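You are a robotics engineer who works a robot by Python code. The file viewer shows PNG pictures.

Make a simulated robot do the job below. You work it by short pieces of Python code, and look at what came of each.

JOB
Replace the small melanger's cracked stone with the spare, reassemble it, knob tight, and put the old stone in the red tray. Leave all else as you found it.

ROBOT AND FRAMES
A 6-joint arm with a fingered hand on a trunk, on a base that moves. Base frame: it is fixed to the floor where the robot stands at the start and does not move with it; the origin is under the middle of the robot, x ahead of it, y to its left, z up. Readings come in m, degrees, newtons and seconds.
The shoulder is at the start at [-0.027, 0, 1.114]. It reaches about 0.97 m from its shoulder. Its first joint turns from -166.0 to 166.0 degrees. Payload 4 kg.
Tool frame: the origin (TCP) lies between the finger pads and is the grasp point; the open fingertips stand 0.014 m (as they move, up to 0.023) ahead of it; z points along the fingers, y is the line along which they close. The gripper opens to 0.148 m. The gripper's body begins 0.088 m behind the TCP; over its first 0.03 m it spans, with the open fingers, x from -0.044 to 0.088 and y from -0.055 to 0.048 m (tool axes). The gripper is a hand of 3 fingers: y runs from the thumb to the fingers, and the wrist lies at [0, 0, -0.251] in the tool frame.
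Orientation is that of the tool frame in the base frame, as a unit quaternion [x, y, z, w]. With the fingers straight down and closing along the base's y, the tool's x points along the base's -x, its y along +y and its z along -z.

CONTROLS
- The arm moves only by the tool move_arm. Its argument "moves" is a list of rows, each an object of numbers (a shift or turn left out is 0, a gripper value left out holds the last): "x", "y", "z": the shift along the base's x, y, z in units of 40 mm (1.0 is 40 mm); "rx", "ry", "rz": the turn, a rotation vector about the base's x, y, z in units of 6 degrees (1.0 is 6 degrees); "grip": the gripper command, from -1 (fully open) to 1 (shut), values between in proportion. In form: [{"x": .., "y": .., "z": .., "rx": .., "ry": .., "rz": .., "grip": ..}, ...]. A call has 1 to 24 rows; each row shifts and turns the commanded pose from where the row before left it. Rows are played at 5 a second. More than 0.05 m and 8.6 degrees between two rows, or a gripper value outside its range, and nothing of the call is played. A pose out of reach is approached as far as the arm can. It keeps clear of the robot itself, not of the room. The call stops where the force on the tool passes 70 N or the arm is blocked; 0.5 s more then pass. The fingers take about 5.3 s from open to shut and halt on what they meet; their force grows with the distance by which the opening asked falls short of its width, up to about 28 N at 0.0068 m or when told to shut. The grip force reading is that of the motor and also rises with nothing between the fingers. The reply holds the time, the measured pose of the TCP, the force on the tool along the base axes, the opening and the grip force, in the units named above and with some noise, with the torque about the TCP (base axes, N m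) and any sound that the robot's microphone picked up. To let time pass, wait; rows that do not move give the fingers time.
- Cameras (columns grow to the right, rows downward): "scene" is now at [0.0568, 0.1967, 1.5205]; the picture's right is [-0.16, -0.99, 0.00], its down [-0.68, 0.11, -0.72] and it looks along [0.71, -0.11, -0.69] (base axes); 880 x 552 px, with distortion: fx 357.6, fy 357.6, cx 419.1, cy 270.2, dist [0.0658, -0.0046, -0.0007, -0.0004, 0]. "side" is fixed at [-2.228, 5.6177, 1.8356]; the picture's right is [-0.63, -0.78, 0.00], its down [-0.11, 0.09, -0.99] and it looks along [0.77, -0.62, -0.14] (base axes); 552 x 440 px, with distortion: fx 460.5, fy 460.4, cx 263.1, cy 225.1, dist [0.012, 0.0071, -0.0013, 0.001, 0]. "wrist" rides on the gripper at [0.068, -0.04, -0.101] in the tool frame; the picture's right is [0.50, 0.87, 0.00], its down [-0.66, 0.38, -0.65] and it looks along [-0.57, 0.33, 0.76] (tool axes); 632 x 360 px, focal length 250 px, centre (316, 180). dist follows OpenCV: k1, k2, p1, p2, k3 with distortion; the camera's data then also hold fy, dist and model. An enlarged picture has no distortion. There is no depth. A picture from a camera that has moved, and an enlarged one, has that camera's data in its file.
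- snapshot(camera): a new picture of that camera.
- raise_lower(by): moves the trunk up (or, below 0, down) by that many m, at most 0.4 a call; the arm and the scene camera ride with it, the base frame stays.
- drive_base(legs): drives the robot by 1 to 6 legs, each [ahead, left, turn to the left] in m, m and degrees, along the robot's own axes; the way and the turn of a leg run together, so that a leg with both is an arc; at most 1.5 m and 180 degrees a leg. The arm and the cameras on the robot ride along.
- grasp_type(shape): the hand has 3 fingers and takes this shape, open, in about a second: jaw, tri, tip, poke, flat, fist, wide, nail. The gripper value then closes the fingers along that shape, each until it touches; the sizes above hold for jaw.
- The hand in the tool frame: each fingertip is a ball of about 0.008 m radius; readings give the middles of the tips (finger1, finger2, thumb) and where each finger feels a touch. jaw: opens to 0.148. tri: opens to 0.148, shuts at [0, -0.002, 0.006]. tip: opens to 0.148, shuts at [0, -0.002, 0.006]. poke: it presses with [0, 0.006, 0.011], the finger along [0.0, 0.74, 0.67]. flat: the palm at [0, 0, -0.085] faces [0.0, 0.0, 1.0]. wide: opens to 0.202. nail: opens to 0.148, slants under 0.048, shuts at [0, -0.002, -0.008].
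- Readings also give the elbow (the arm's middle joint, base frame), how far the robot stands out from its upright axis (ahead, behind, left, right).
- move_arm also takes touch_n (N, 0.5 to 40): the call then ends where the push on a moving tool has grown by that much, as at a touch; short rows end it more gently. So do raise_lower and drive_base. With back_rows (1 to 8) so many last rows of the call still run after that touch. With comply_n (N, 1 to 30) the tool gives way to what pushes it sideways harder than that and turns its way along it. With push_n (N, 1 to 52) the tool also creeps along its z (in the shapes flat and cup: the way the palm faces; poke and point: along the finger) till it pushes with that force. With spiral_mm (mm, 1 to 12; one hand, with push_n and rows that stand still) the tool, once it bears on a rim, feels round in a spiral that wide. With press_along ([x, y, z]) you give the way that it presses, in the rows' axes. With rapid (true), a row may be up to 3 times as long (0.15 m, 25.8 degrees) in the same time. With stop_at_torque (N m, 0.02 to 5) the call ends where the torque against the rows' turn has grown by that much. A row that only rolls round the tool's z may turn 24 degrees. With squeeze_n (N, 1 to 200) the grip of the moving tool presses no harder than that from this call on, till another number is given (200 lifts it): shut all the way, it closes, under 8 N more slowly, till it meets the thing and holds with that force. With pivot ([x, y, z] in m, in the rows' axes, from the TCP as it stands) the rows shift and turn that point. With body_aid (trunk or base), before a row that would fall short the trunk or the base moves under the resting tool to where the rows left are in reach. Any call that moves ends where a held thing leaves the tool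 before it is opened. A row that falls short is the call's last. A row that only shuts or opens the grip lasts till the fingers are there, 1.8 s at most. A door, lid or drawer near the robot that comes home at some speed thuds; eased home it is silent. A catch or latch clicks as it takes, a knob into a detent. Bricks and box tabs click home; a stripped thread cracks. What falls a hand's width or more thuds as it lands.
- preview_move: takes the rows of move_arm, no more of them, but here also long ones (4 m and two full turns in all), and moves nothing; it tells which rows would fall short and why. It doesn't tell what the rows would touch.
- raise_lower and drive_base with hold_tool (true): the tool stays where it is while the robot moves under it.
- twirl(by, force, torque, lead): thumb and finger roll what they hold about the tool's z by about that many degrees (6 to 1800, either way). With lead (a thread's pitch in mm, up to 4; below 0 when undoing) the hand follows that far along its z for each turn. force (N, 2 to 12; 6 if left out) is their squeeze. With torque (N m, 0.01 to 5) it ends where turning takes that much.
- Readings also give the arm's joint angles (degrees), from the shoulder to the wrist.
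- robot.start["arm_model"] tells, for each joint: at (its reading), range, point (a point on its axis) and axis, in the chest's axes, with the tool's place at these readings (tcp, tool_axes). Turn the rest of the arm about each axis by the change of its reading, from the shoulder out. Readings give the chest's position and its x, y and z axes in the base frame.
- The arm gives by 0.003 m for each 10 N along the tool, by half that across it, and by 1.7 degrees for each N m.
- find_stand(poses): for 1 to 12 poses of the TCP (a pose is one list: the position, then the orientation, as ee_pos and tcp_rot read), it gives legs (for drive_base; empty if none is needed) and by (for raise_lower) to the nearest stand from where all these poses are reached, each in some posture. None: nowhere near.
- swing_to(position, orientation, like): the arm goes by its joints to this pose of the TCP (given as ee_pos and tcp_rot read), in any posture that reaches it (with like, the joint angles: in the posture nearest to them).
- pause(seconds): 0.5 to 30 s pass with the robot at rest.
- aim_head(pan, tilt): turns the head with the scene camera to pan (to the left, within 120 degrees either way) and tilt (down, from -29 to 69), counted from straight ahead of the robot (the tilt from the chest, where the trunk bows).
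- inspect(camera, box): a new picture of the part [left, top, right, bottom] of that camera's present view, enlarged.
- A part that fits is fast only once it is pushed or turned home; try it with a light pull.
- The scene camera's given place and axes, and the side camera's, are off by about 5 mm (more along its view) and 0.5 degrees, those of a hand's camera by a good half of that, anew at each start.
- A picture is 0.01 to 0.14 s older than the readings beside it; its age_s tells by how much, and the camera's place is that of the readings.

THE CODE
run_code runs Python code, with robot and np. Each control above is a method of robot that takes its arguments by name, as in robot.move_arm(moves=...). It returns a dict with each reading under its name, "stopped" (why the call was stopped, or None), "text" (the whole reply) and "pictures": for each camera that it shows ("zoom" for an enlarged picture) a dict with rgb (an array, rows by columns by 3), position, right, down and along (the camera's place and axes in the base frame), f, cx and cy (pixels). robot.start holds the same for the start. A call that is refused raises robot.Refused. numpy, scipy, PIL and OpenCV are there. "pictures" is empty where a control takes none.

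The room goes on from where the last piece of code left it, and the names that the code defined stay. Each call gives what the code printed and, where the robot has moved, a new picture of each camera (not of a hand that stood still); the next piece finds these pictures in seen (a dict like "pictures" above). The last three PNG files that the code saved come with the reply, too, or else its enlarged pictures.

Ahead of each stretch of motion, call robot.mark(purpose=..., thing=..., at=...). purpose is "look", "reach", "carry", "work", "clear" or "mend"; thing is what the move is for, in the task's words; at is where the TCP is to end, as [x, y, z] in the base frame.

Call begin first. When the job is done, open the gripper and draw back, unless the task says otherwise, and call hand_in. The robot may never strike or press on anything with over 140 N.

Request:
begin()

```text
The code runs in /workdir/runs/start0.
clock: 0.0
ee_pos: [0.4136, 0.0204, 1.0585]
tcp_rot: [0.0, 1.0, 0.0, 0.0]
force: [0.7, -0.4, -0.1]
ft_torque: [0.02, -0.03, -0.02]
finger_gap: 0.1477
grasp_force: 0.0
shape: jaw
fingertips: [[0.0712, 0.0414, 0.0058], [-0.0709, 0.0406, 0.0059], [0.0001, -0.082, 0.0058]]
joint angles: [-3.0, 6.6, 0.0, 108.5, -0.5, 56.7, -86.7]
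elbow: [0.1071, 0.0028, 1.4666]
trunk travel left (down, up): [-0.264, 0.053]
robot x, y, heading: [-0.0038, 0.0015, 0.1]
stands out: [0.497, 0.285, 0.347, 0.26]
chest position: [-0.0586, 0.0001, 1.1182]
chest axes: [[0.9898, 0.0, -0.1427], [0.0, 1.0, 0.0], [0.1427, 0.0, 0.9898]]
head pan, tilt: [-9.0, 43.8]
at 0 s; pictures: scene, wrist, side
```

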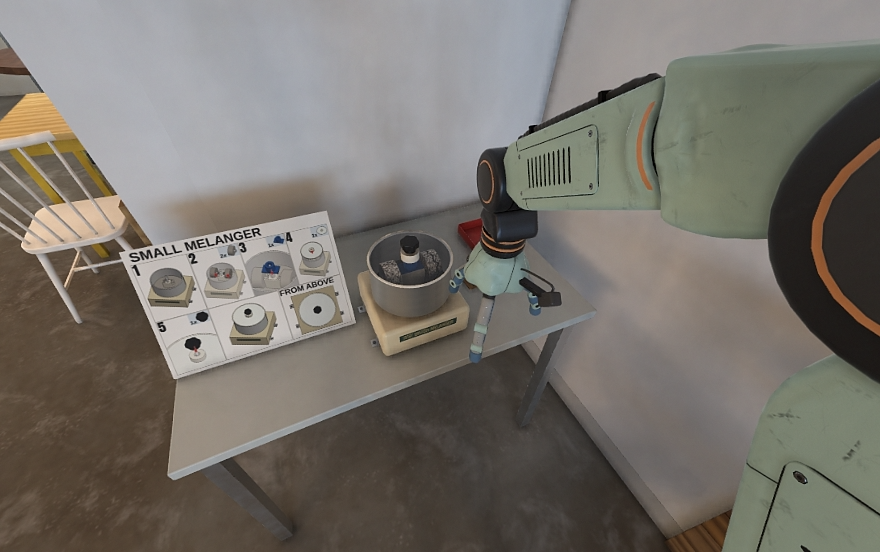

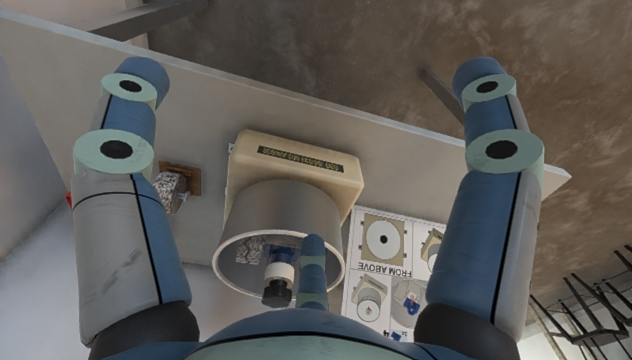

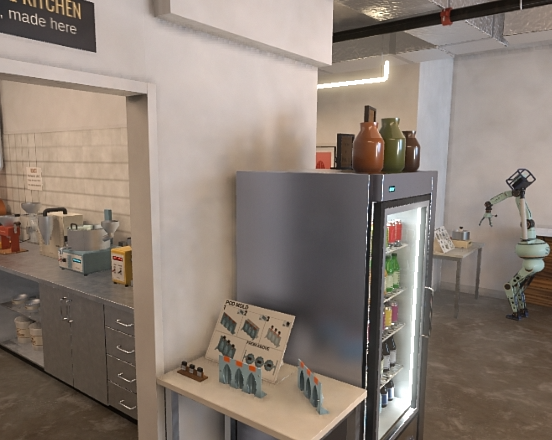

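```python
r=robot.inspect(camera="scene", box=[110,200,370,385])
r=robot.inspect(camera="scene", box=[345,220,485,360])
r=robot.inspect(camera="wrist", box=[130,120,380,330])
print(robot.start.keys()); print(robot.start['arm_model']); print(r['text'])
```

```text
dict_keys(['stopped', 'text', 'clock', 'ee_pos', 'tcp_rot', 'force', 'ft_torque', 'finger_gap', 'grasp_force', 'shape', 'fingertips', 'joint angles', 'elbow', 'trunk travel left (down, up)', 'robot x, y, heading', 'stands out', 'chest position', 'chest axes', 'head pan, tilt', 'pictures', 'arm_model'])
{'at': [-3.04, 6.58, 0.0, 108.53, -0.52, 56.69, -86.71], 'range': [[-164.0, 164.0], [-84.0, 118.0], [0.0, 0.0], [2.0, 147.0], [-164.0, 164.0], [-115.0, 115.0], [-172.0, 172.0]], 'point': [[0.03, 0.0, -0.1675], [0.03, 0.0, 0.0], [0.0429, 0.0007, 0.1116], [0.1106, 0.0043, 0.3676], [0.2267, 0.0104, 0.3551], [0.4392, 0.0217, 0.2553], [0.4492, 0.0217, 0.1861]], 'axis': [[0.0, 0.0, -1.0], [-0.053, 0.9986, 0.0], [0.0, 0.0, 0.0], [-0.053, 0.9986, 0.0], [0.9042, 0.048, -0.4244], [-0.0569, 0.9983, -0.0082], [0.1429, 0.0, -0.9897]], 'slides': [False, False, False, False, False, False, False], 'tcp': [0.475, 0.0217, 0.0072], 'tool_axes': [[-0.9897, 0.0, -0.1429], [0.0, 1.0, 0.0], [0.1429, 0.0, -0.9897]]}
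1.71 times; it has an f, cx and cy of its own
at 0 s; pictures: 002_zoom.png, 003_zoom.png, 004_zoom.png
```

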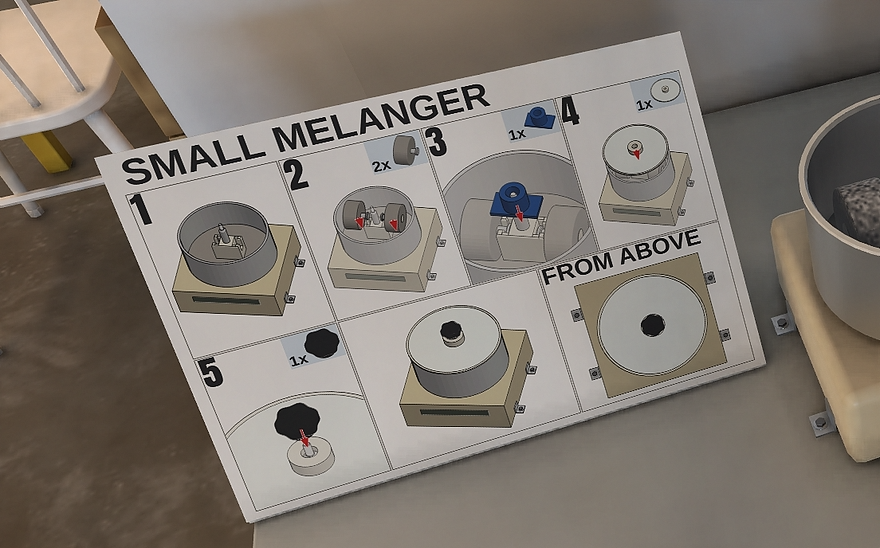

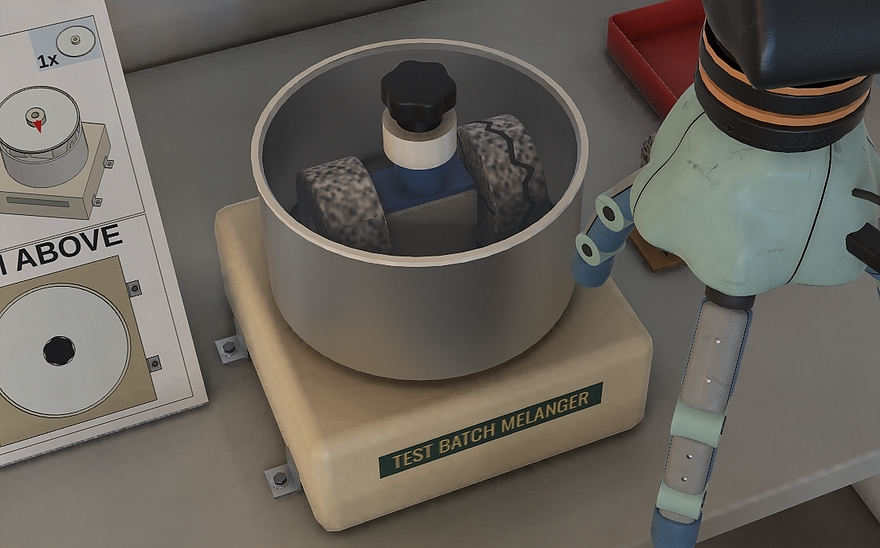

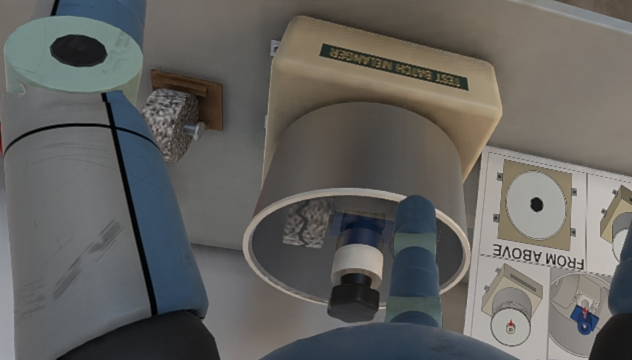

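```python
r=robot.inspect(camera="scene", box=[135,255,205,320])
r=robot.inspect(camera="scene", box=[190,240,255,305])
r=robot.inspect(camera="scene", box=[238,230,303,295])
```

```text
at 0 s; pictures: 005_zoom.png, 006_zoom.png, 007_zoom.png
```

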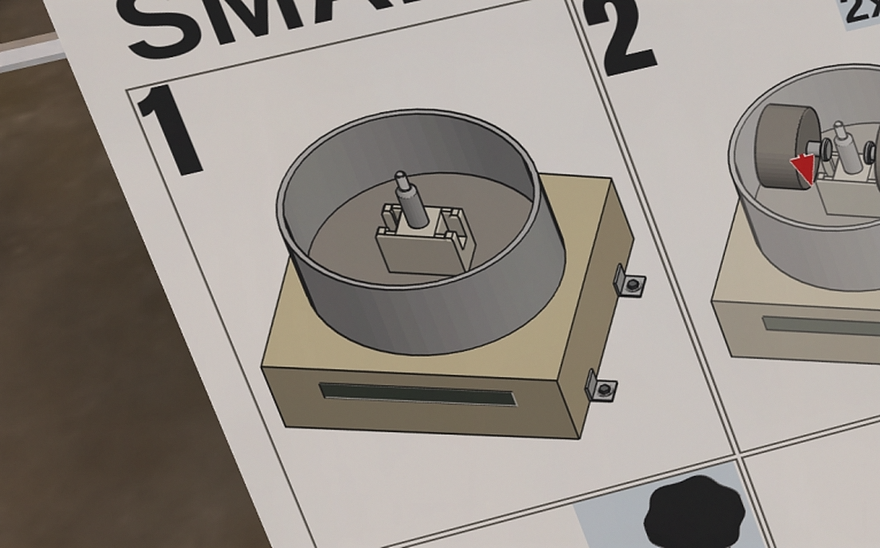

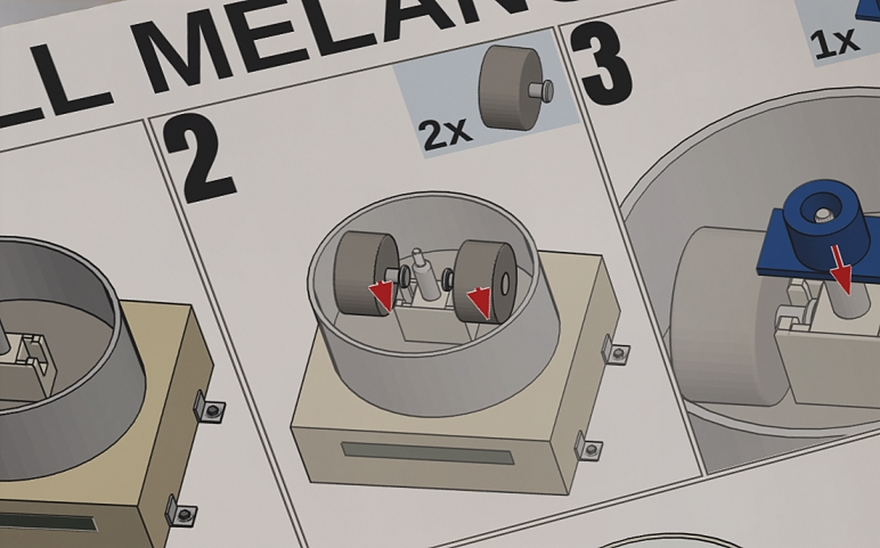

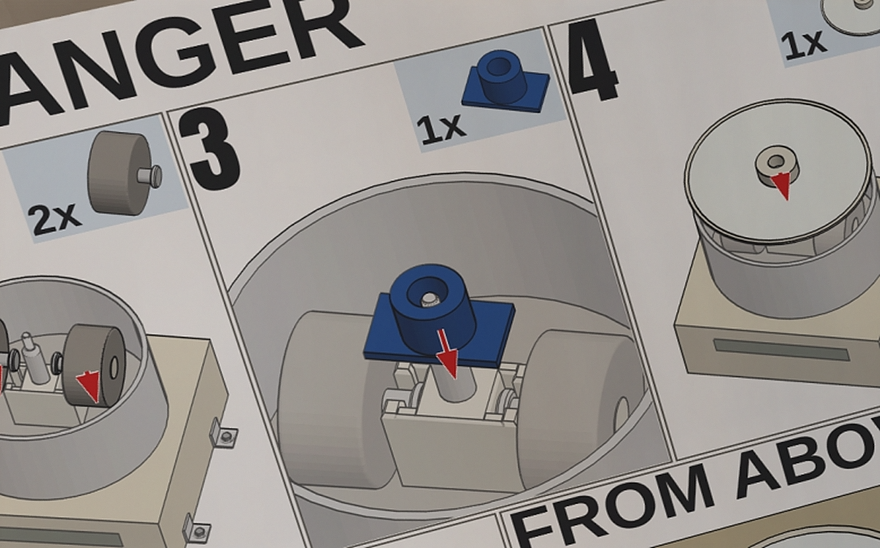

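```python
r=robot.inspect(camera="scene", box=[280,220,345,285])
r=robot.inspect(camera="scene", box=[155,305,230,375])
r=robot.inspect(camera="scene", box=[365,225,455,295])
```

```text
at 0 s; pictures: 008_zoom.png, 009_zoom.png, 010_zoom.png
```

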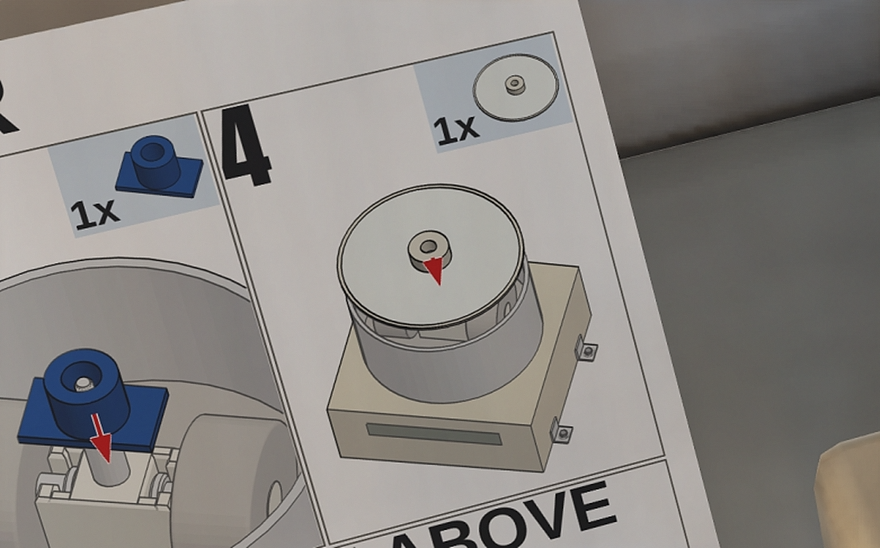

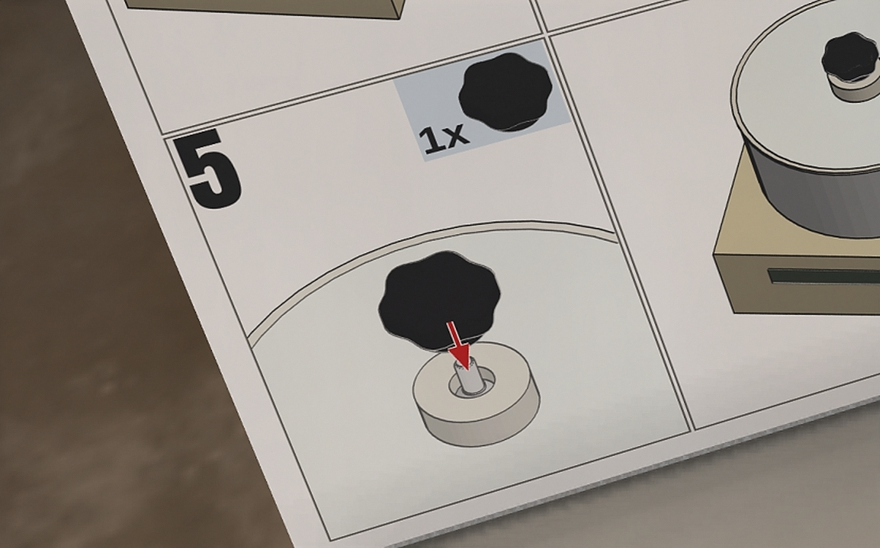

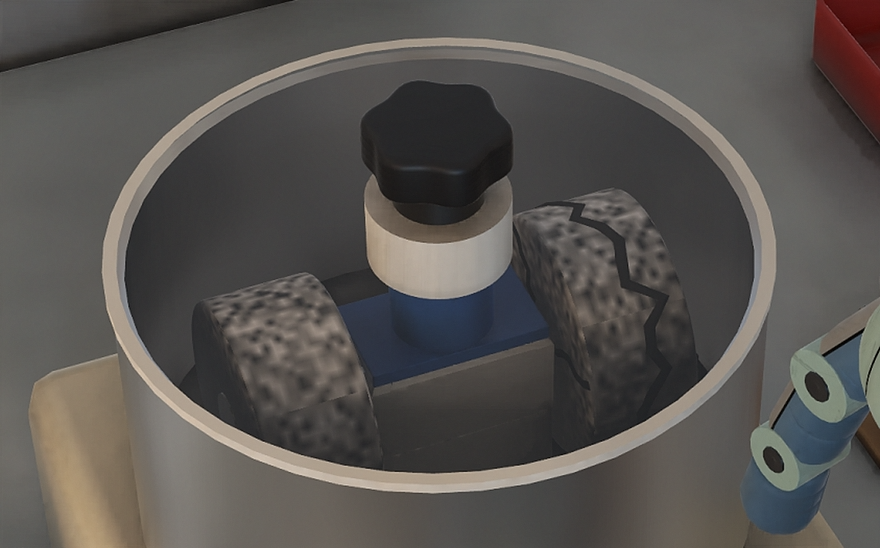

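```python
import cv2
from PIL import Image, ImageDraw
from scipy.spatial.transform import Rotation as Rot
from scipy.optimize import least_squares
np.set_printoptions(precision=4, suppress=True)
def camR(p): return np.array([p['right'],p['down'],p['along']],float).T
def Kd(p):
    K=np.array([[p['f'],0,p['cx']],[0,p.get('fy',p['f']),p['cy']],[0,0,1.]])
    d=np.array(p['dist'],float) if p.get('dist') is not None else np.zeros(5)
    return K,d
def ray(p,u,v):
    K,d=Kd(p)
    x=cv2.undistortPoints(np.array([[[u,v]]],float),K,d)[0,0]
    w=camR(p)@np.array([x[0],x[1],1]); return np.array(p['position'],float),w/np.linalg.norm(w)
def proj(p,P):
    K,d=Kd(p); P=np.atleast_2d(np.array(P,float))
    c=(P-np.array(p['position']))@camR(p)
    return cv2.projectPoints(c,np.zeros(3),np.zeros(3),K,d)[0][:,0,:]
def onz(p,u,v,z):
    o,w=ray(p,u,v); return o+w*(z-o[2])/w[2]
def tri(*obs):
    A=np.zeros((3,3));b=np.zeros(3);R=[]
    for p,u,v in obs:
        o,w=ray(p,u,v);M=np.eye(3)-np.outer(w,w);A+=M;b+=M@o;R.append((o,M))
    P=np.linalg.solve(A,b); return P,[round(float(np.linalg.norm(M@(P-o))),4) for o,M in R]
def zoom(cam,box):
    return robot.inspect(camera=cam,box=[int(b) for b in box])['pictures']['zoom']
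S0=robot.start['pictures']['scene'];W0=robot.start['pictures']['wrist']
print({k:v for k,v in S0.items() if k!='rgb'});print({k:v for k,v in W0.items() if k!='rgb'})
zs0=zoom('scene',[345,220,485,360]); zs1=zoom('scene',[365,225,455,295])
zw0=zoom('wrist',[205,220,355,320]); zw1=zoom('wrist',[130,150,220,220]); zw2=zoom('wrist',[215,115,375,215])
print({k:v for k,v in zw0.items() if k!='rgb'})
```

```text
{'position': array([0.0568, 0.1967, 1.5205]), 'right': array([-0.1569, -0.9876,  0.    ]), 'down': array([-0.6841,  0.1087, -0.7212]), 'along': array([ 0.7123, -0.1132, -0.6927]), 'f': 357.6, 'cx': 419.1, 'cy': 270.2, 'fy': 357.6, 'dist': array([ 0.0658, -0.0046, -0.0007, -0.0004,  0.    ]), 'model': 'radial', 'age_s': 0.042}
{'position': array([ 0.3468, -0.0179,  1.1579]), 'right': array([-0.4995,  0.8663, -0.0013]), 'down': array([0.655 , 0.3786, 0.6539]), 'along': array([ 0.5671,  0.3258, -0.7565]), 'f': 250.0, 'cx': 316.0, 'cy': 180.0, 'age_s': 0.045}
{'position': array([ 0.3468, -0.0179,  1.1579]), 'right': array([-0.4995,  0.8663, -0.0013]), 'down': array([0.655 , 0.3786, 0.6539]), 'along': array([ 0.5671,  0.3258, -0.7565]), 'f': 899.9, 'cx': 445.6, 'cy': -144.0, 'age_s': 0.045}
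at 0 s; pictures: 013_zoom.png, 014_zoom.png, 015_zoom.png
```

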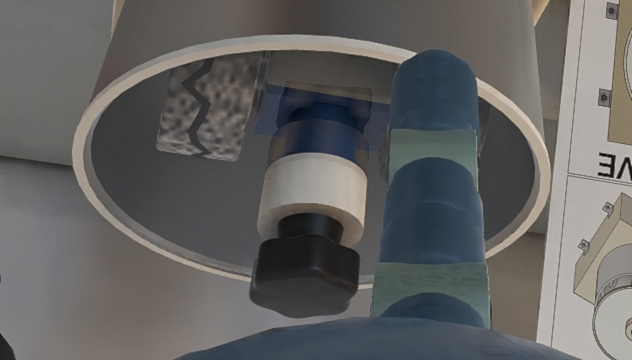

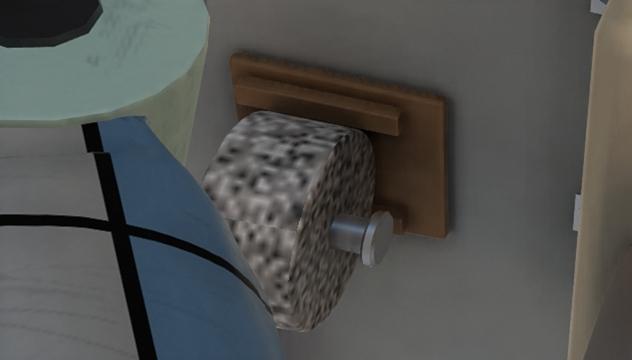

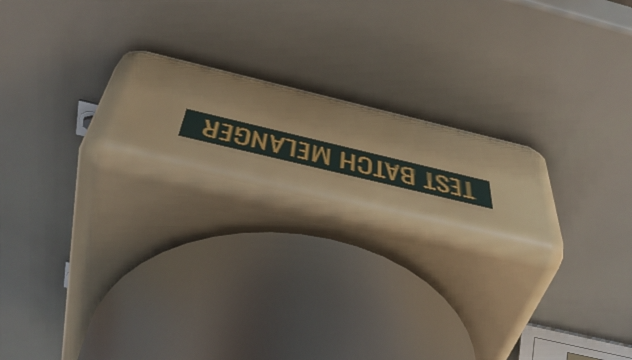

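```python
for a,b in [((379,457),(492,208)),((381,479),(489,181)),((604,382),(178,135)),((601,403),(186,109))]:
    print(tri((zs0,*a),(zw2,*b)))
print('knob',tri((zs1,437,126),(zw0,303,294)))
def circ(c,r,n=200):
    t=np.linspace(0,2*np.pi,n);return np.c_[c[0]+r*np.cos(t),c[1]+r*np.sin(t),np.full(n,c[2])]
def fitcirc(obs,x0):
    def f(x):
        out=[]
        for p,pts in obs:
            for u,v in pts:
                q=onz(p,u,v,x[2]); out.append(np.hypot(q[0]-x[0],q[1]-x[1])-x[3])
        return out
    s=least_squares(f,x0);return s.x,np.abs(s.fun).max()
rimS=[(103,262),(440,38),(776,250),(440,492),(200,113),(690,122),(200,424),(700,403)]
rimW=[(72,157),(300,34),(551,180),(150,68),(250,285),(520,238),(130,236),(500,93)]
print(fitcirc([(zs1,rimS),(zw0,rimW)],[.65,.1,.9,.1]))
```

```text
(array([0.5636, 0.1634, 0.816 ]), [0.0002, 0.0002])
(array([0.5627, 0.1632, 0.7949]), [0.0006, 0.0006])
(array([0.6005, 0.0146, 0.8143]), [0.0007, 0.0007])
(array([0.6016, 0.0146, 0.7911]), [0.0006, 0.0006])
knob (array([0.6932, 0.1169, 0.9993]), [0.0014, 0.0014])
(array([0.6886, 0.1167, 0.9562, 0.102 ]), np.float64(0.005967710896823936))
at 0 s; pictures: none, as the robot has not moved
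```

```python
zd=zoom('side',[420,150,552,330])
za=zoom('scene',[440,195,610,345])
zb=zoom('wrist',[0,0,300,230])
for z in (0.76,0.77,):
    print(z,[onz(S0,*uv,z)[:2] for uv in [(168,474),(596,310),(176,380),(355,324),(480,202),(330,240)]])
    print([onz(W0,*uv,z)[:2] for uv in [(571,176),(0,14),(300,97)]])
```

```text
0.76 [array([0.3682, 0.6229]), array([ 0.6093, -0.3772]), array([0.5697, 0.6735]), array([0.6624, 0.2722]), array([ 1.1728, -0.2156]), array([1.0297, 0.3441])]
[array([0.3712, 0.6053]), array([ 0.6023, -0.3594]), array([0.5028, 0.0412])]
0.77 [array([0.3641, 0.6173]), array([ 0.6021, -0.3696]), array([0.563 , 0.6672]), array([0.6544, 0.2712]), array([ 1.1581, -0.2102]), array([1.0169, 0.3422])]
[array([0.3706, 0.5897]), array([ 0.5959, -0.3508]), array([0.4989, 0.0397])]
at 0 s; pictures: 016_zoom.png, 017_zoom.png, 018_zoom.png
```

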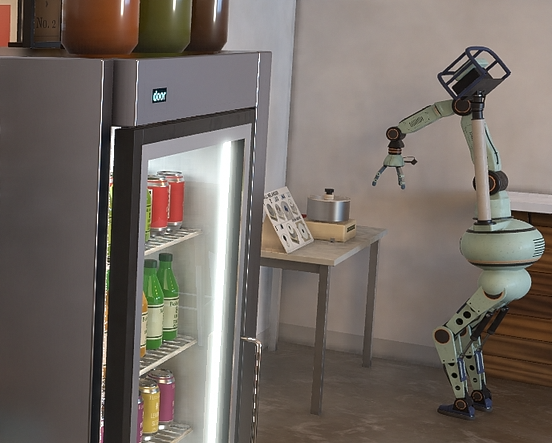

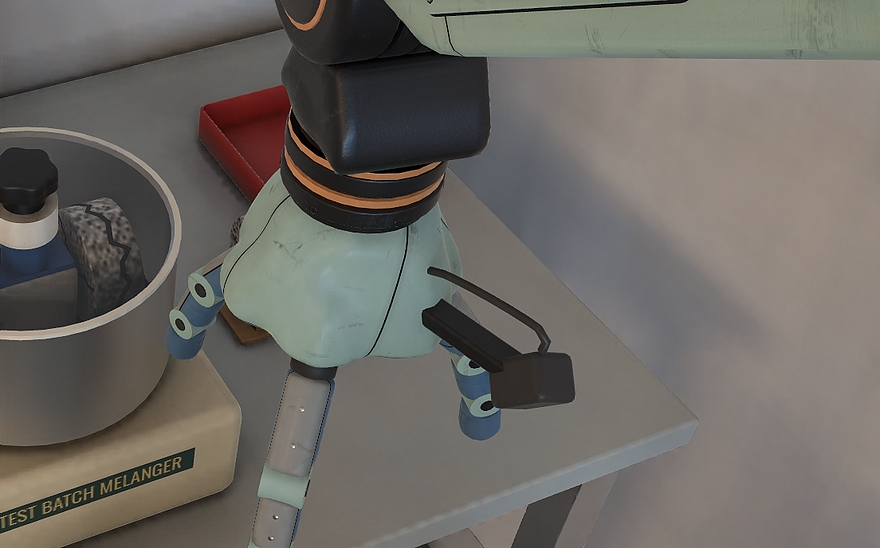

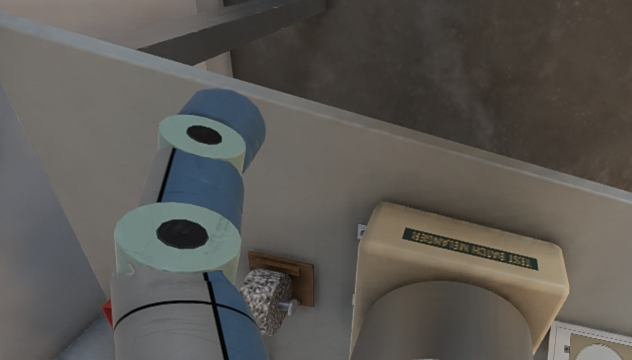

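```python
zc=zoom('scene',[150,440,230,500]); zc2=zoom('wrist',[520,150,600,200])
print(tri((zs0,334,533),(zw2,541,150)))
print(tri((za,246,346),(zw1,447,97)))
th=np.radians(14); A=np.array([np.cos(th),np.sin(th),0]); B=np.array([-np.sin(th),np.cos(th),0])
def ab(P): return np.array([P@A,P@B,P[2]])
z=0.75
for n,p,uv,zz in [('FR',za,(697,419),z),('cr1',zw1,(447,97),z+.005),('cr2',zw1,(232,54),z+.005),('cr3',zw1,(448,237),z+.005),('trayTL',za,(200,107),z+.03),('trayTLb',za,(200,137),z),('tray',za,(250,200),z),('tray',za,(288,85),z+.03),('trayw',zb,(104,310),z+.03),('flange',zw1,(381,238),z+.045)]:
    P=onz(p,*uv,zz);print(n,P,ab(P))
```

```text
(array([0.5543, 0.1955, 0.7556]), [0.0006, 0.0006])
(array([ 0.7411, -0.0647,  0.7542]), [0.0008, 0.0008])
FR [ 0.6163 -0.385   0.75  ] [ 0.5048 -0.5227  0.75  ]
cr1 [ 0.7413 -0.0648  0.755 ] [ 0.7036 -0.2422  0.755 ]
cr2 [ 0.7615 -0.1423  0.755 ] [ 0.7045 -0.3223  0.755 ]
cr3 [ 0.8207 -0.0459  0.755 ] [ 0.7853 -0.2431  0.755 ]
trayTL [ 1.0222 -0.0924  0.78  ] [ 0.9695 -0.337   0.78  ]
trayTLb [ 1.0149 -0.093   0.75  ] [ 0.9623 -0.3357  0.75  ]
tray [ 0.918  -0.1159  0.75  ] [ 0.8627 -0.3346  0.75  ]
tray [ 1.0433 -0.1841  0.78  ] [ 0.9677 -0.431   0.78  ]
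trayw [ 0.9411 -0.2911  0.78  ] [ 0.8427 -0.5101  0.78  ]
flange [ 0.7875 -0.0659  0.795 ] [ 0.7482 -0.2545  0.795 ]
at 0 s; pictures: 019_zoom.png, 020_zoom.png
```

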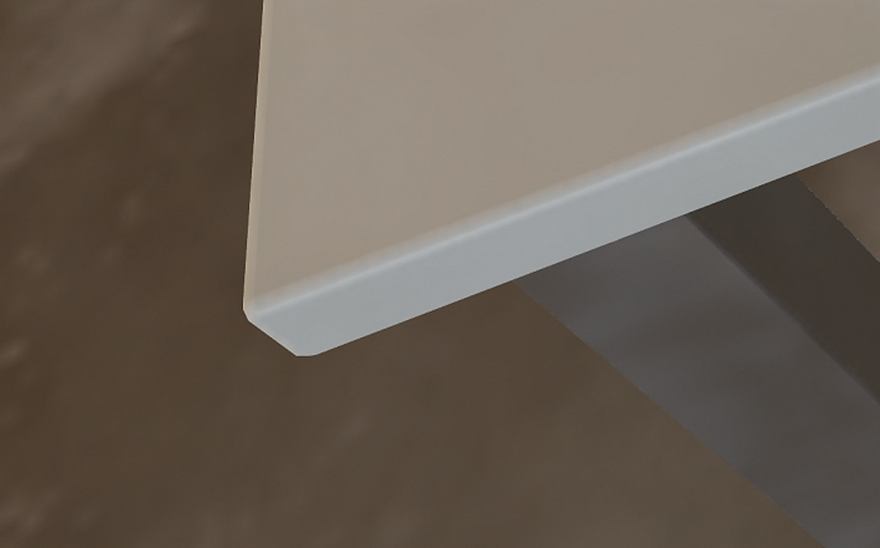

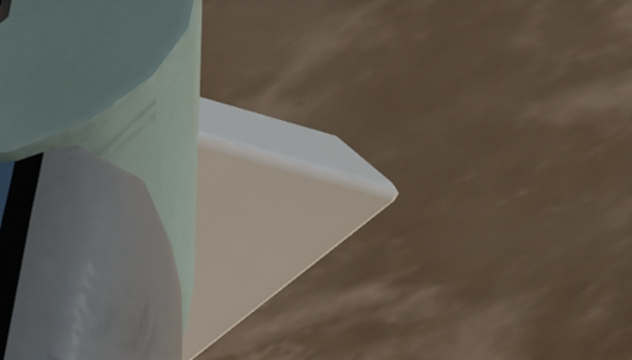

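```python
print(tri((zc,246,312),(zc2,398,193)))
def W(a,b,z): return A*a+B*b+np.array([0,0,z])
R0=Rot.from_quat([0,1,0,0])
def Rz(deg): return Rot.from_euler('z',deg,degrees=True)
def Q(yaw): return (Rz(yaw)*R0)
poses=[list(W(.698,-.053,1.08))+list(Q(14).as_quat()),list(W(.698,-.11,.88))+list(Q(14).as_quat()),list(W(.745,-.3,.79))+list(Q(14).as_quat()),list(W(.6,-.38,.77))+list(Q(14).as_quat()),list(W(.6,.2,.77))+list(Q(14).as_quat())]
print(robot.find_stand(poses=poses))
print(robot.find_stand(poses=poses+[list(W(.895,-.41,.79))+list(Q(14).as_quat()),list(W(.895,-.41,.88))+list(Q(14).as_quat())]))
for uv in [(461,245),(545,245),(434,338),(438,410),(463,135)]:
    o,w=ray(zd,*uv); print(uv,o+w*(0-o[1])/w[1], o+w*(0.1-o[1])/w[1], o+w*(-0.1-o[1])/w[1])
def rect(p,c,z,half,n=600):
    g=np.linspace(half,-half,n); aa,bb=np.meshgrid(g,g,indexing='ij')
    P=np.array([c[0],c[1],z])+aa[...,None]*A+bb[...,None]*B
    uv=proj(p,P.reshape(-1,3)).reshape(n,n,2).astype(np.float32)
    return cv2.remap(p['rgb'],uv[...,0],uv[...,1],cv2.INTER_CUBIC)
def gam(im,g=0.5): return (255*(im/255.)**g).astype(np.uint8)
Image.fromarray(gam(rect(zs1,onz(zs1,437,126,1.0),1.0,0.04))).save('k.png')
```

```text
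(array([0.3727, 0.6315, 0.7452]), [0.0002, 0.0002])
{'stopped': None, 'text': 'legs: [[0.3, 0.0, 0.0]]\nby: 0.0', 'legs': [[0.3, 0.0, 0.0]], 'by': 0.0, 'pictures': {}}
{'stopped': None, 'text': 'legs: [[0.45, -0.075, 0.0]]\nby: 0.0', 'legs': [[0.45, -0.075, 0.0]], 'by': 0.0, 'pictures': {}}
(461, 245) [0.0596 0.     0.7823] [0.0189 0.1    0.801 ] [ 0.1004 -0.1     0.7635]
(545, 245) [-0.2978  0.      0.8376] [-0.3322  0.1     0.8553] [-0.2635 -0.1     0.8198]
(434, 338) [0.1502 0.     0.3065] [0.1079 0.1    0.3337] [ 0.1926 -0.1     0.2793]
(438, 410) [ 0.1058  0.     -0.0465] [ 0.0642  0.1    -0.013 ] [ 0.1473 -0.1    -0.08  ]
(463, 135) [0.0893 0.     1.3053] [0.0481 0.1    1.3147] [ 0.1306 -0.1     1.2958]
at 0 s; pictures: scene, wrist, side, k.png
```

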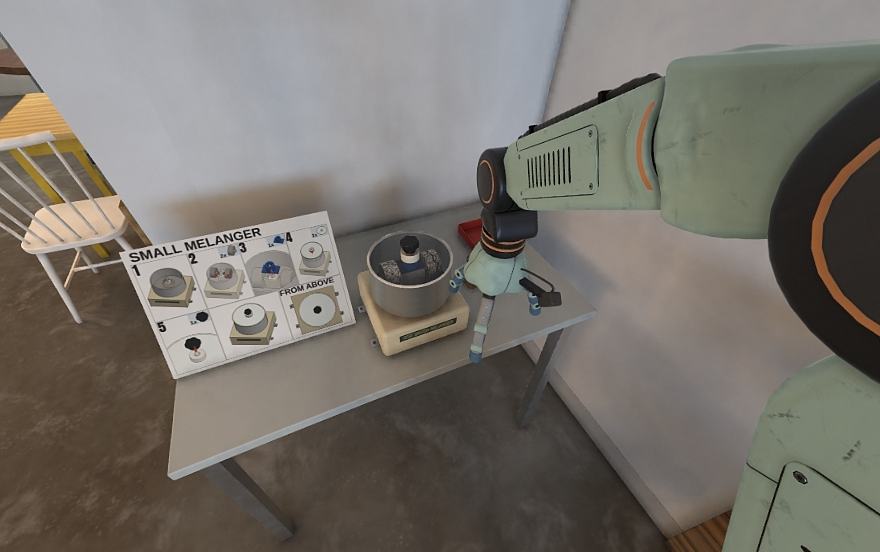

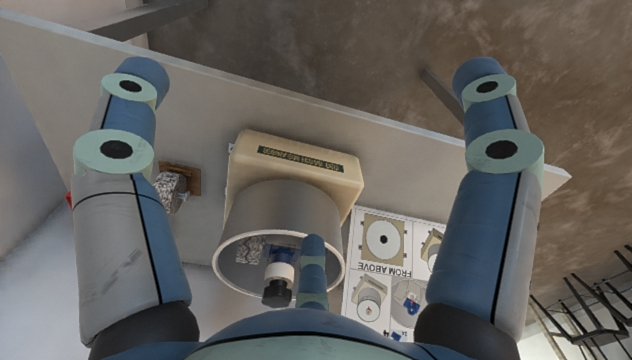

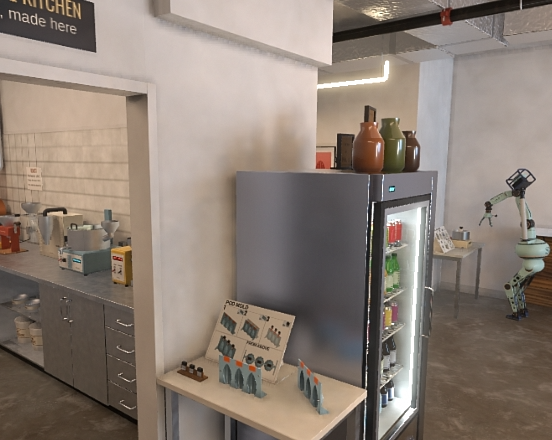

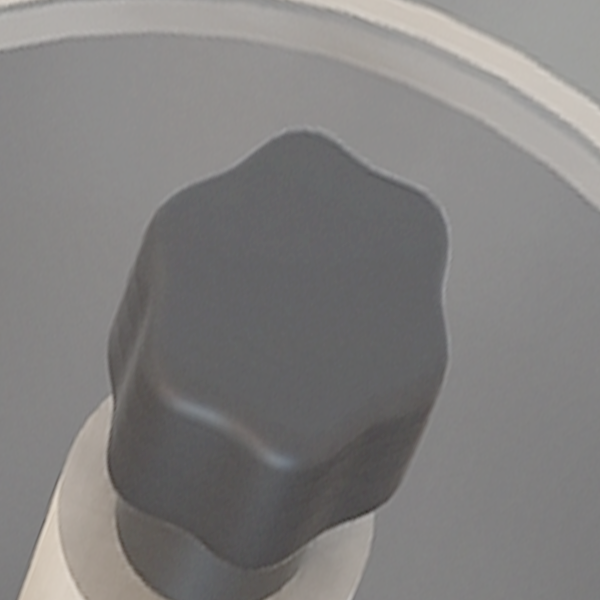

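```python
p0=np.array(robot.start['ee_pos'])
for z in (0.77,0.88,1.10):
    for x in (0.25,0.3,0.35,0.55,0.6,0.65,0.7):
        d=(np.array([x,0,z])-p0)/.04
        r=robot.preview_move(moves=[dict(x=d[0],y=d[1],z=d[2])])
        print(z,x,r['text'][:200].replace('\n',' '))
```

```text
0.77 0.25 every row is in reach fingertips at the last pose, as now bent (base frame): [[0.179, 0.042, 0.763], [0.321, 0.042, 0.763], [0.25, -0.081, 0.763]]
0.77 0.3 every row is in reach fingertips at the last pose, as now bent (base frame): [[0.229, 0.042, 0.763], [0.371, 0.042, 0.763], [0.3, -0.081, 0.763]]
0.77 0.35 every row is in reach fingertips at the last pose, as now bent (base frame): [[0.279, 0.042, 0.763], [0.421, 0.042, 0.763], [0.35, -0.081, 0.763]]
0.77 0.55 every row is in reach fingertips at the last pose, as now bent (base frame): [[0.479, 0.042, 0.763], [0.621, 0.042, 0.763], [0.55, -0.081, 0.763]]
0.77 0.6 every row is in reach fingertips at the last pose, as now bent (base frame): [[0.529, 0.042, 0.763], [0.671, 0.042, 0.763], [0.6, -0.081, 0.763]]
0.77 0.65 every row is in reach fingertips at the last pose, as now bent (base frame): [[0.579, 0.042, 0.763], [0.721, 0.042, 0.763], [0.65, -0.081, 0.763]]
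0.77 0.7 would fall short: row 1 (row 1: the arm is stretched; short by 0.011 m and 0.0 degrees; the last pose is in reach with the trunk moved by 0.05 m; with body_aid the robot looks for a place from which t
0.88 0.25 every row is in reach fingertips at the last pose, as now bent (base frame): [[0.179, 0.042, 0.873], [0.321, 0.042, 0.873], [0.25, -0.081, 0.873]]
0.88 0.3 every row is in reach fingertips at the last pose, as now bent (base frame): [[0.229, 0.042, 0.873], [0.371, 0.042, 0.873], [0.3, -0.081, 0.873]]
0.88 0.35 every row is in reach fingertips at the last pose, as now bent (base frame): [[0.279, 0.042, 0.873], [0.421, 0.042, 0.873], [0.35, -0.081, 0.873]]
0.88 0.55 every row is in reach fingertips at the last pose, as now bent (base frame): [[0.479, 0.042, 0.873], [0.621, 0.042, 0.873], [0.55, -0.081, 0.873]]
0.88 0.6 every row is in reach fingertips at the last pose, as now bent (base frame): [[0.529, 0.042, 0.873], [0.671, 0.042, 0.873], [0.6, -0.081, 0.873]]
0.88 0.65 every row is in reach fingertips at the last pose, as now bent (base frame): [[0.579, 0.042, 0.873], [0.721, 0.042, 0.873], [0.65, -0.081, 0.873]]
0.88 0.7 would fall short: row 1 (row 1: the arm is stretched; short by 0.006 m and 0.0 degrees; the last pose is in reach with the trunk moved by 0.05 m; with body_aid the robot looks for a place from which t
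1.1 0.25 every row is in reach fingertips at the last pose, as now bent (base frame): [[0.179, 0.042, 1.093], [0.321, 0.042, 1.093], [0.25, -0.081, 1.093]]
1.1 0.3 every row is in reach fingertips at the last pose, as now bent (base frame): [[0.229, 0.042, 1.093], [0.371, 0.042, 1.093], [0.3, -0.081, 1.093]]
1.1 0.35 every row is in reach fingertips at the last pose, as now bent (base frame): [[0.279, 0.042, 1.093], [0.421, 0.042, 1.093], [0.35, -0.081, 1.093]]
1.1 0.55 every row is in reach fingertips at the last pose, as now bent (base frame): [[0.479, 0.042, 1.093], [0.621, 0.042, 1.093], [0.55, -0.081, 1.093]]
1.1 0.6 every row is in reach fingertips at the last pose, as now bent (base frame): [[0.529, 0.042, 1.093], [0.671, 0.042, 1.093], [0.6, -0.081, 1.093]]
1.1 0.65 every row is in reach fingertips at the last pose, as now bent (base frame): [[0.579, 0.042, 1.093], [0.721, 0.042, 1.093], [0.65, -0.081, 1.093]]
1.1 0.7 would fall short: row 1 (row 1: the arm is stretched; short by 0.043 m and 0.0 degrees; no clear posture reaches the last pose from here; it does with the base 0.1 m ahead and 0.0 to the left; it does
at 0 s; pictures: scene, wrist, side
```

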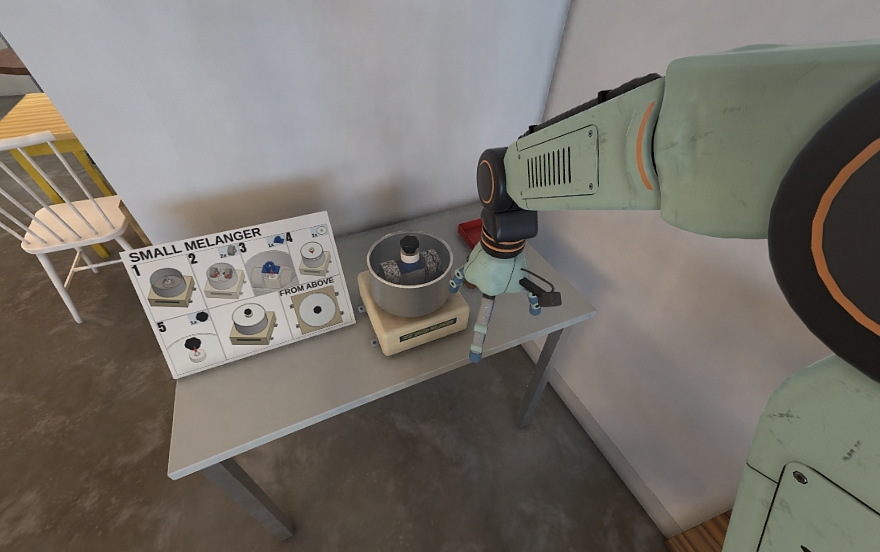

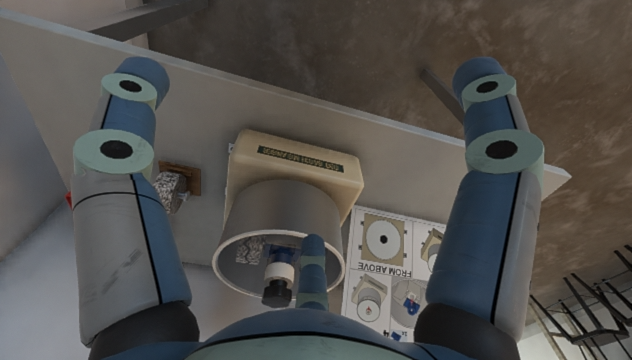

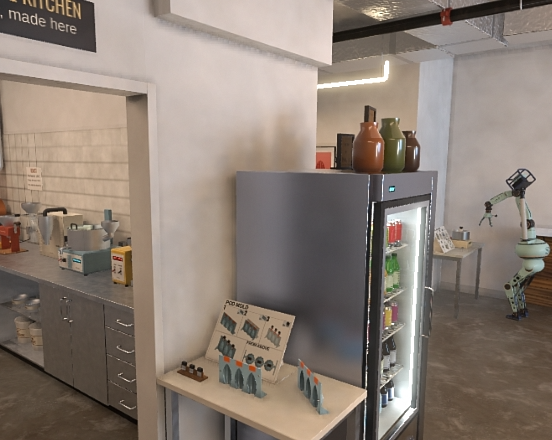

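```python
robot.mark(purpose="reach",thing="the melanger's knob",at=[0.726,-0.01,1.058])
r=robot.drive_base(legs=[[0.316,-0.171,14]])
print(r['text'])
r=robot.aim_head(pan=-22,tilt=55)
print(r['text']); last=r
```

```text
clock: 2.6
ee_pos: [0.7263, -0.0117, 1.0574]
tcp_rot: [-0.119, 0.993, 0.001, 0.0]
force: [0.2, 1.0, -0.4]
ft_torque: [-0.01, 0.05, 0.0]
finger_gap: 0.1477
grasp_force: 0.0
shape: jaw
fingertips: [[0.0712, 0.0414, 0.0058], [-0.0709, 0.0406, 0.0059], [0.0001, -0.082, 0.0058]]
joint angles: [-3.0, 6.6, 0.0, 108.5, -0.5, 56.7, -86.7]
elbow: [0.43, -0.1036, 1.4667]
trunk travel left (down, up): [-0.264, 0.053]
robot x, y, heading: [0.3331, -0.129, 13.9]
stands out: [0.497, 0.285, 0.346, 0.26]
chest position: [0.2724, -0.1429, 1.1186]
chest axes: [[0.9618, 0.2335, -0.143], [-0.236, 0.9718, 0.0002], [0.139, 0.0336, 0.9897]]
head pan, tilt: [-9.0, 43.8]
clock: 3.8
ee_pos: [0.7263, -0.0117, 1.0574]
tcp_rot: [-0.12, 0.993, 0.001, 0.0]
force: [-0.2, 0.3, -0.5]
ft_torque: [0.0, 0.03, 0.01]
finger_gap: 0.1477
grasp_force: 0.1
shape: jaw
fingertips: [[0.0712, 0.0414, 0.0058], [-0.0709, 0.0406, 0.0059], [0.0001, -0.082, 0.0058]]
joint angles: [-3.0, 6.6, 0.0, 108.5, -0.5, 56.7, -86.7]
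elbow: [0.4303, -0.0996, 1.4678]
trunk travel left (down, up): [-0.264, 0.053]
robot x, y, heading: [0.3334, -0.1291, 14.0]
stands out: [0.497, 0.285, 0.353, 0.26]
chest position: [0.2723, -0.1429, 1.1186]
chest axes: [[0.9618, 0.2336, -0.1427], [-0.236, 0.9717, 0.0], [0.1387, 0.0337, 0.9898]]
head pan, tilt: [-22.0, 55.0]
at 4 s; pictures: scene, wrist, side
```

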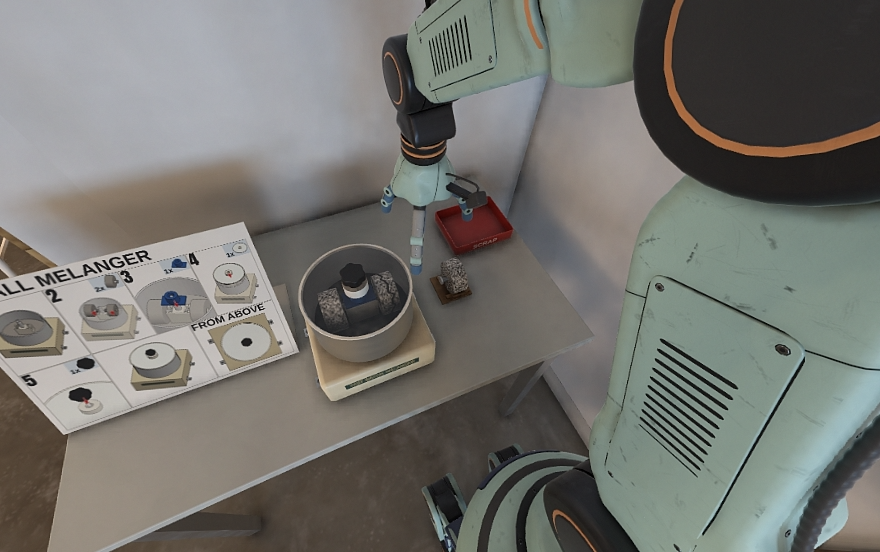

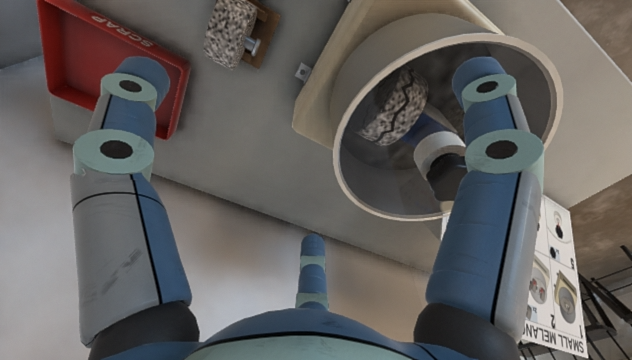

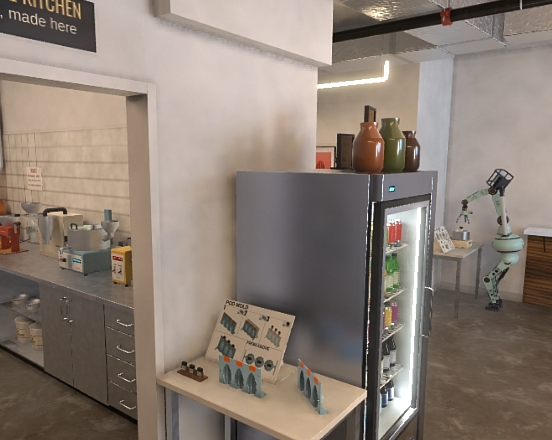

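```python
S1=seen['scene'];W1=seen['wrist']
s1a=zoom('scene',[290,238,425,345]); s1b=zoom('scene',[415,248,490,312]); w1a=zoom('wrist',[325,20,575,230])
print(S1['position'],W1['position'])
```

```text
[0.3264 0.057  1.505 ] [ 0.6685 -0.0657  1.1573]
at 4 s; pictures: 049_zoom.png, 050_zoom.png, 051_zoom.png
```

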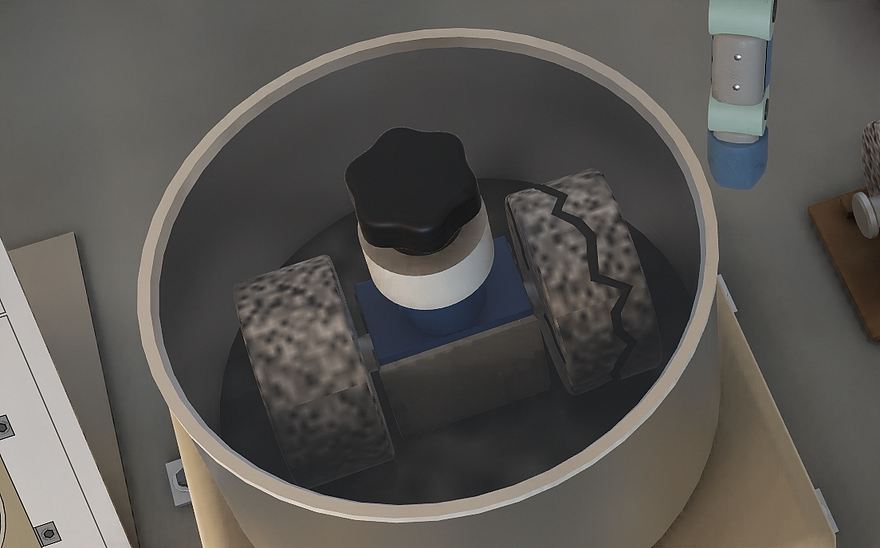

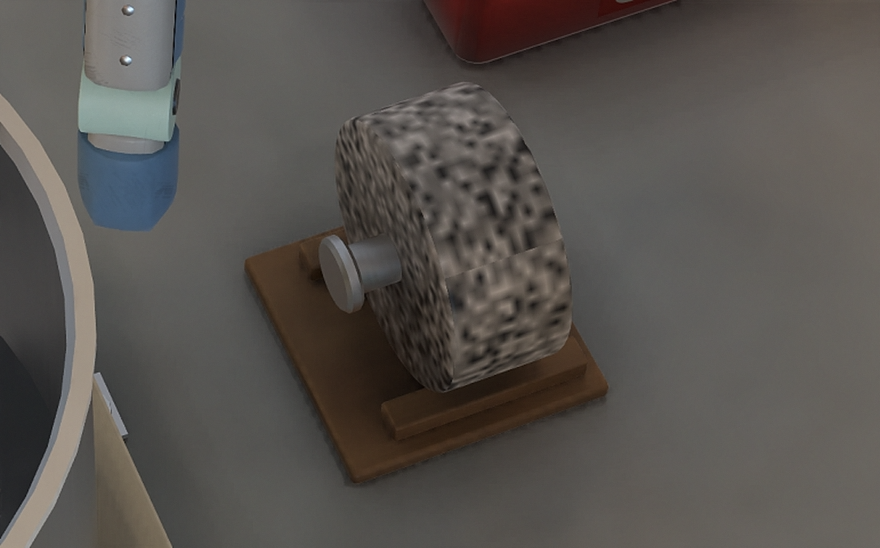

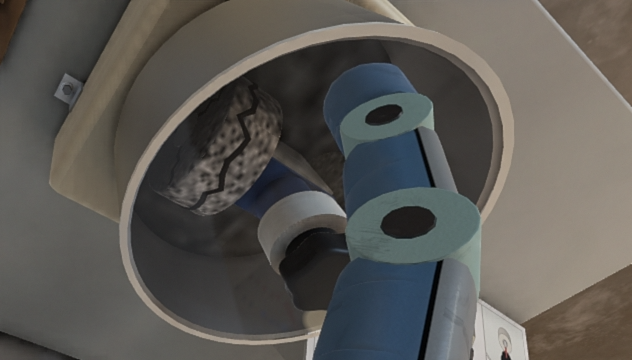

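```python
w1b=zoom('wrist',[185,0,320,90]); s1c=zoom('scene',[370,175,525,280]); s1d=zoom('scene',[295,300,445,410])
```

```text
at 4 s; pictures: 052_zoom.png, 053_zoom.png, 054_zoom.png
```

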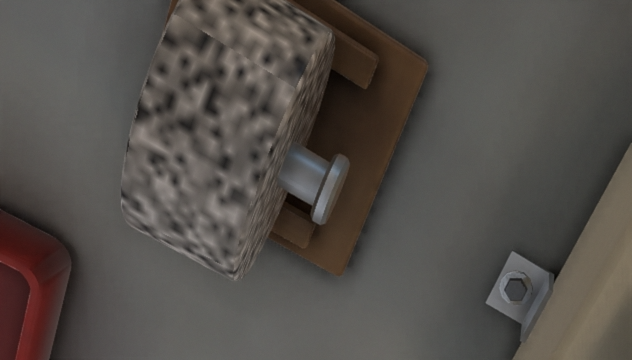

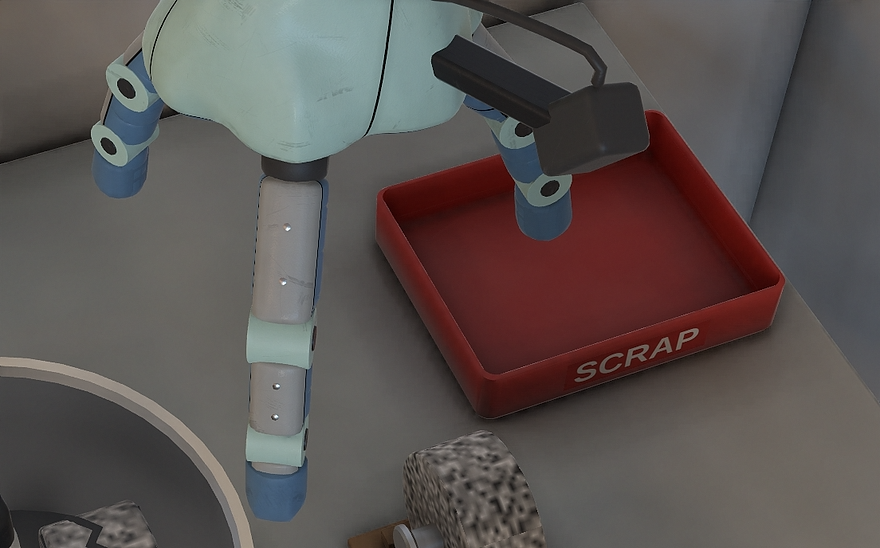

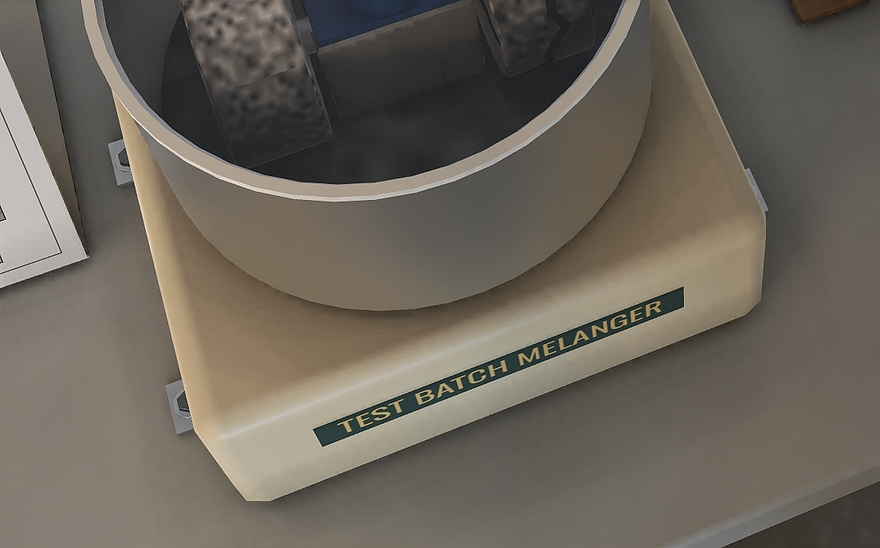

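```python
from scipy.ndimage import map_coordinates, gaussian_filter
def rimedges(p,c,r,excl=None):
    # ring centre-line refit per image, then top-face edges
    g=gaussian_filter(p['rgb'].astype(float).mean(2),0.7)
    outer=[];inner=[]
    cam=np.array(p['position'])
    for t in np.radians(np.arange(0,360,4)):
        e=np.array([np.cos(t),np.sin(t),0]); rr=np.linspace(r-.012,r+.010,221)
        P=c+rr[:,None]*e; uv=proj(p,P)
        if uv.min()<3 or uv[:,0].max()>g.shape[1]-3 or uv[:,1].max()>g.shape[0]-3: continue
        if excl and excl(*uv[110]): continue
        v=map_coordinates(g,[uv[:,1],uv[:,0]],order=1); d=np.gradient(gaussian_filter(v,2))
        side=(cam-P[110])@e/np.linalg.norm(cam-P[110])
        if side<-0.05: i=np.argmin(d[70:])+70; outer.append(uv[i])
        elif side>0.05: i=np.argmax(d[:150]); inner.append(uv[i])
    return np.array(outer),np.array(inner)
views={'zs1':(zs1,rimS,None),'zw0':(zw0,rimW,lambda u,v:(372<u<492) or (245<u<365 and v>230)),
 's1a':(s1a,[(138,295),(440,28),(719,250),(410,519),(212,130),(640,97),(200,447),(640,430)],None),
 'w1a':(w1a,[(120,228),(370,23),(514,130),(250,345),(200,88),(160,312),(470,52)],lambda u,v:(300<u<500 and v>190))}
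E={};ims=[]
for k,(p,pts,ex) in views.items():
    s=least_squares(lambda x:[np.hypot(*(onz(p,u,v,.955)[:2]-x[:2]))-x[2] for u,v in pts],[.69,.117,.1]);print(k,s.x)
    o,i=rimedges(p,np.r_[s.x[:2],.955],s.x[2],ex);E[k]=(o,i)
    im=Image.fromarray(p['rgb']).copy();d=ImageDraw.Draw(im)
    for u,v in o:d.ellipse([u-1,v-1,u+1,v+1],fill='red')
    for u,v in i:d.ellipse([u-1,v-1,u+1,v+1],fill='lime')
    ims.append(im)
M=Image.new('RGB',(1512,1100));M.paste(ims[0],(0,0));M.paste(ims[1],(880,0));M.paste(ims[2],(0,550));M.paste(ims[3],(880,550));M.save('e.png')
```

```text
zs1 [0.6879 0.1186 0.1013]
zw0 [0.6924 0.1159 0.1036]
s1a [0.6866 0.1198 0.1019]
w1a [0.6866 0.1173 0.1023]
at 4 s; pictures: e.png
```

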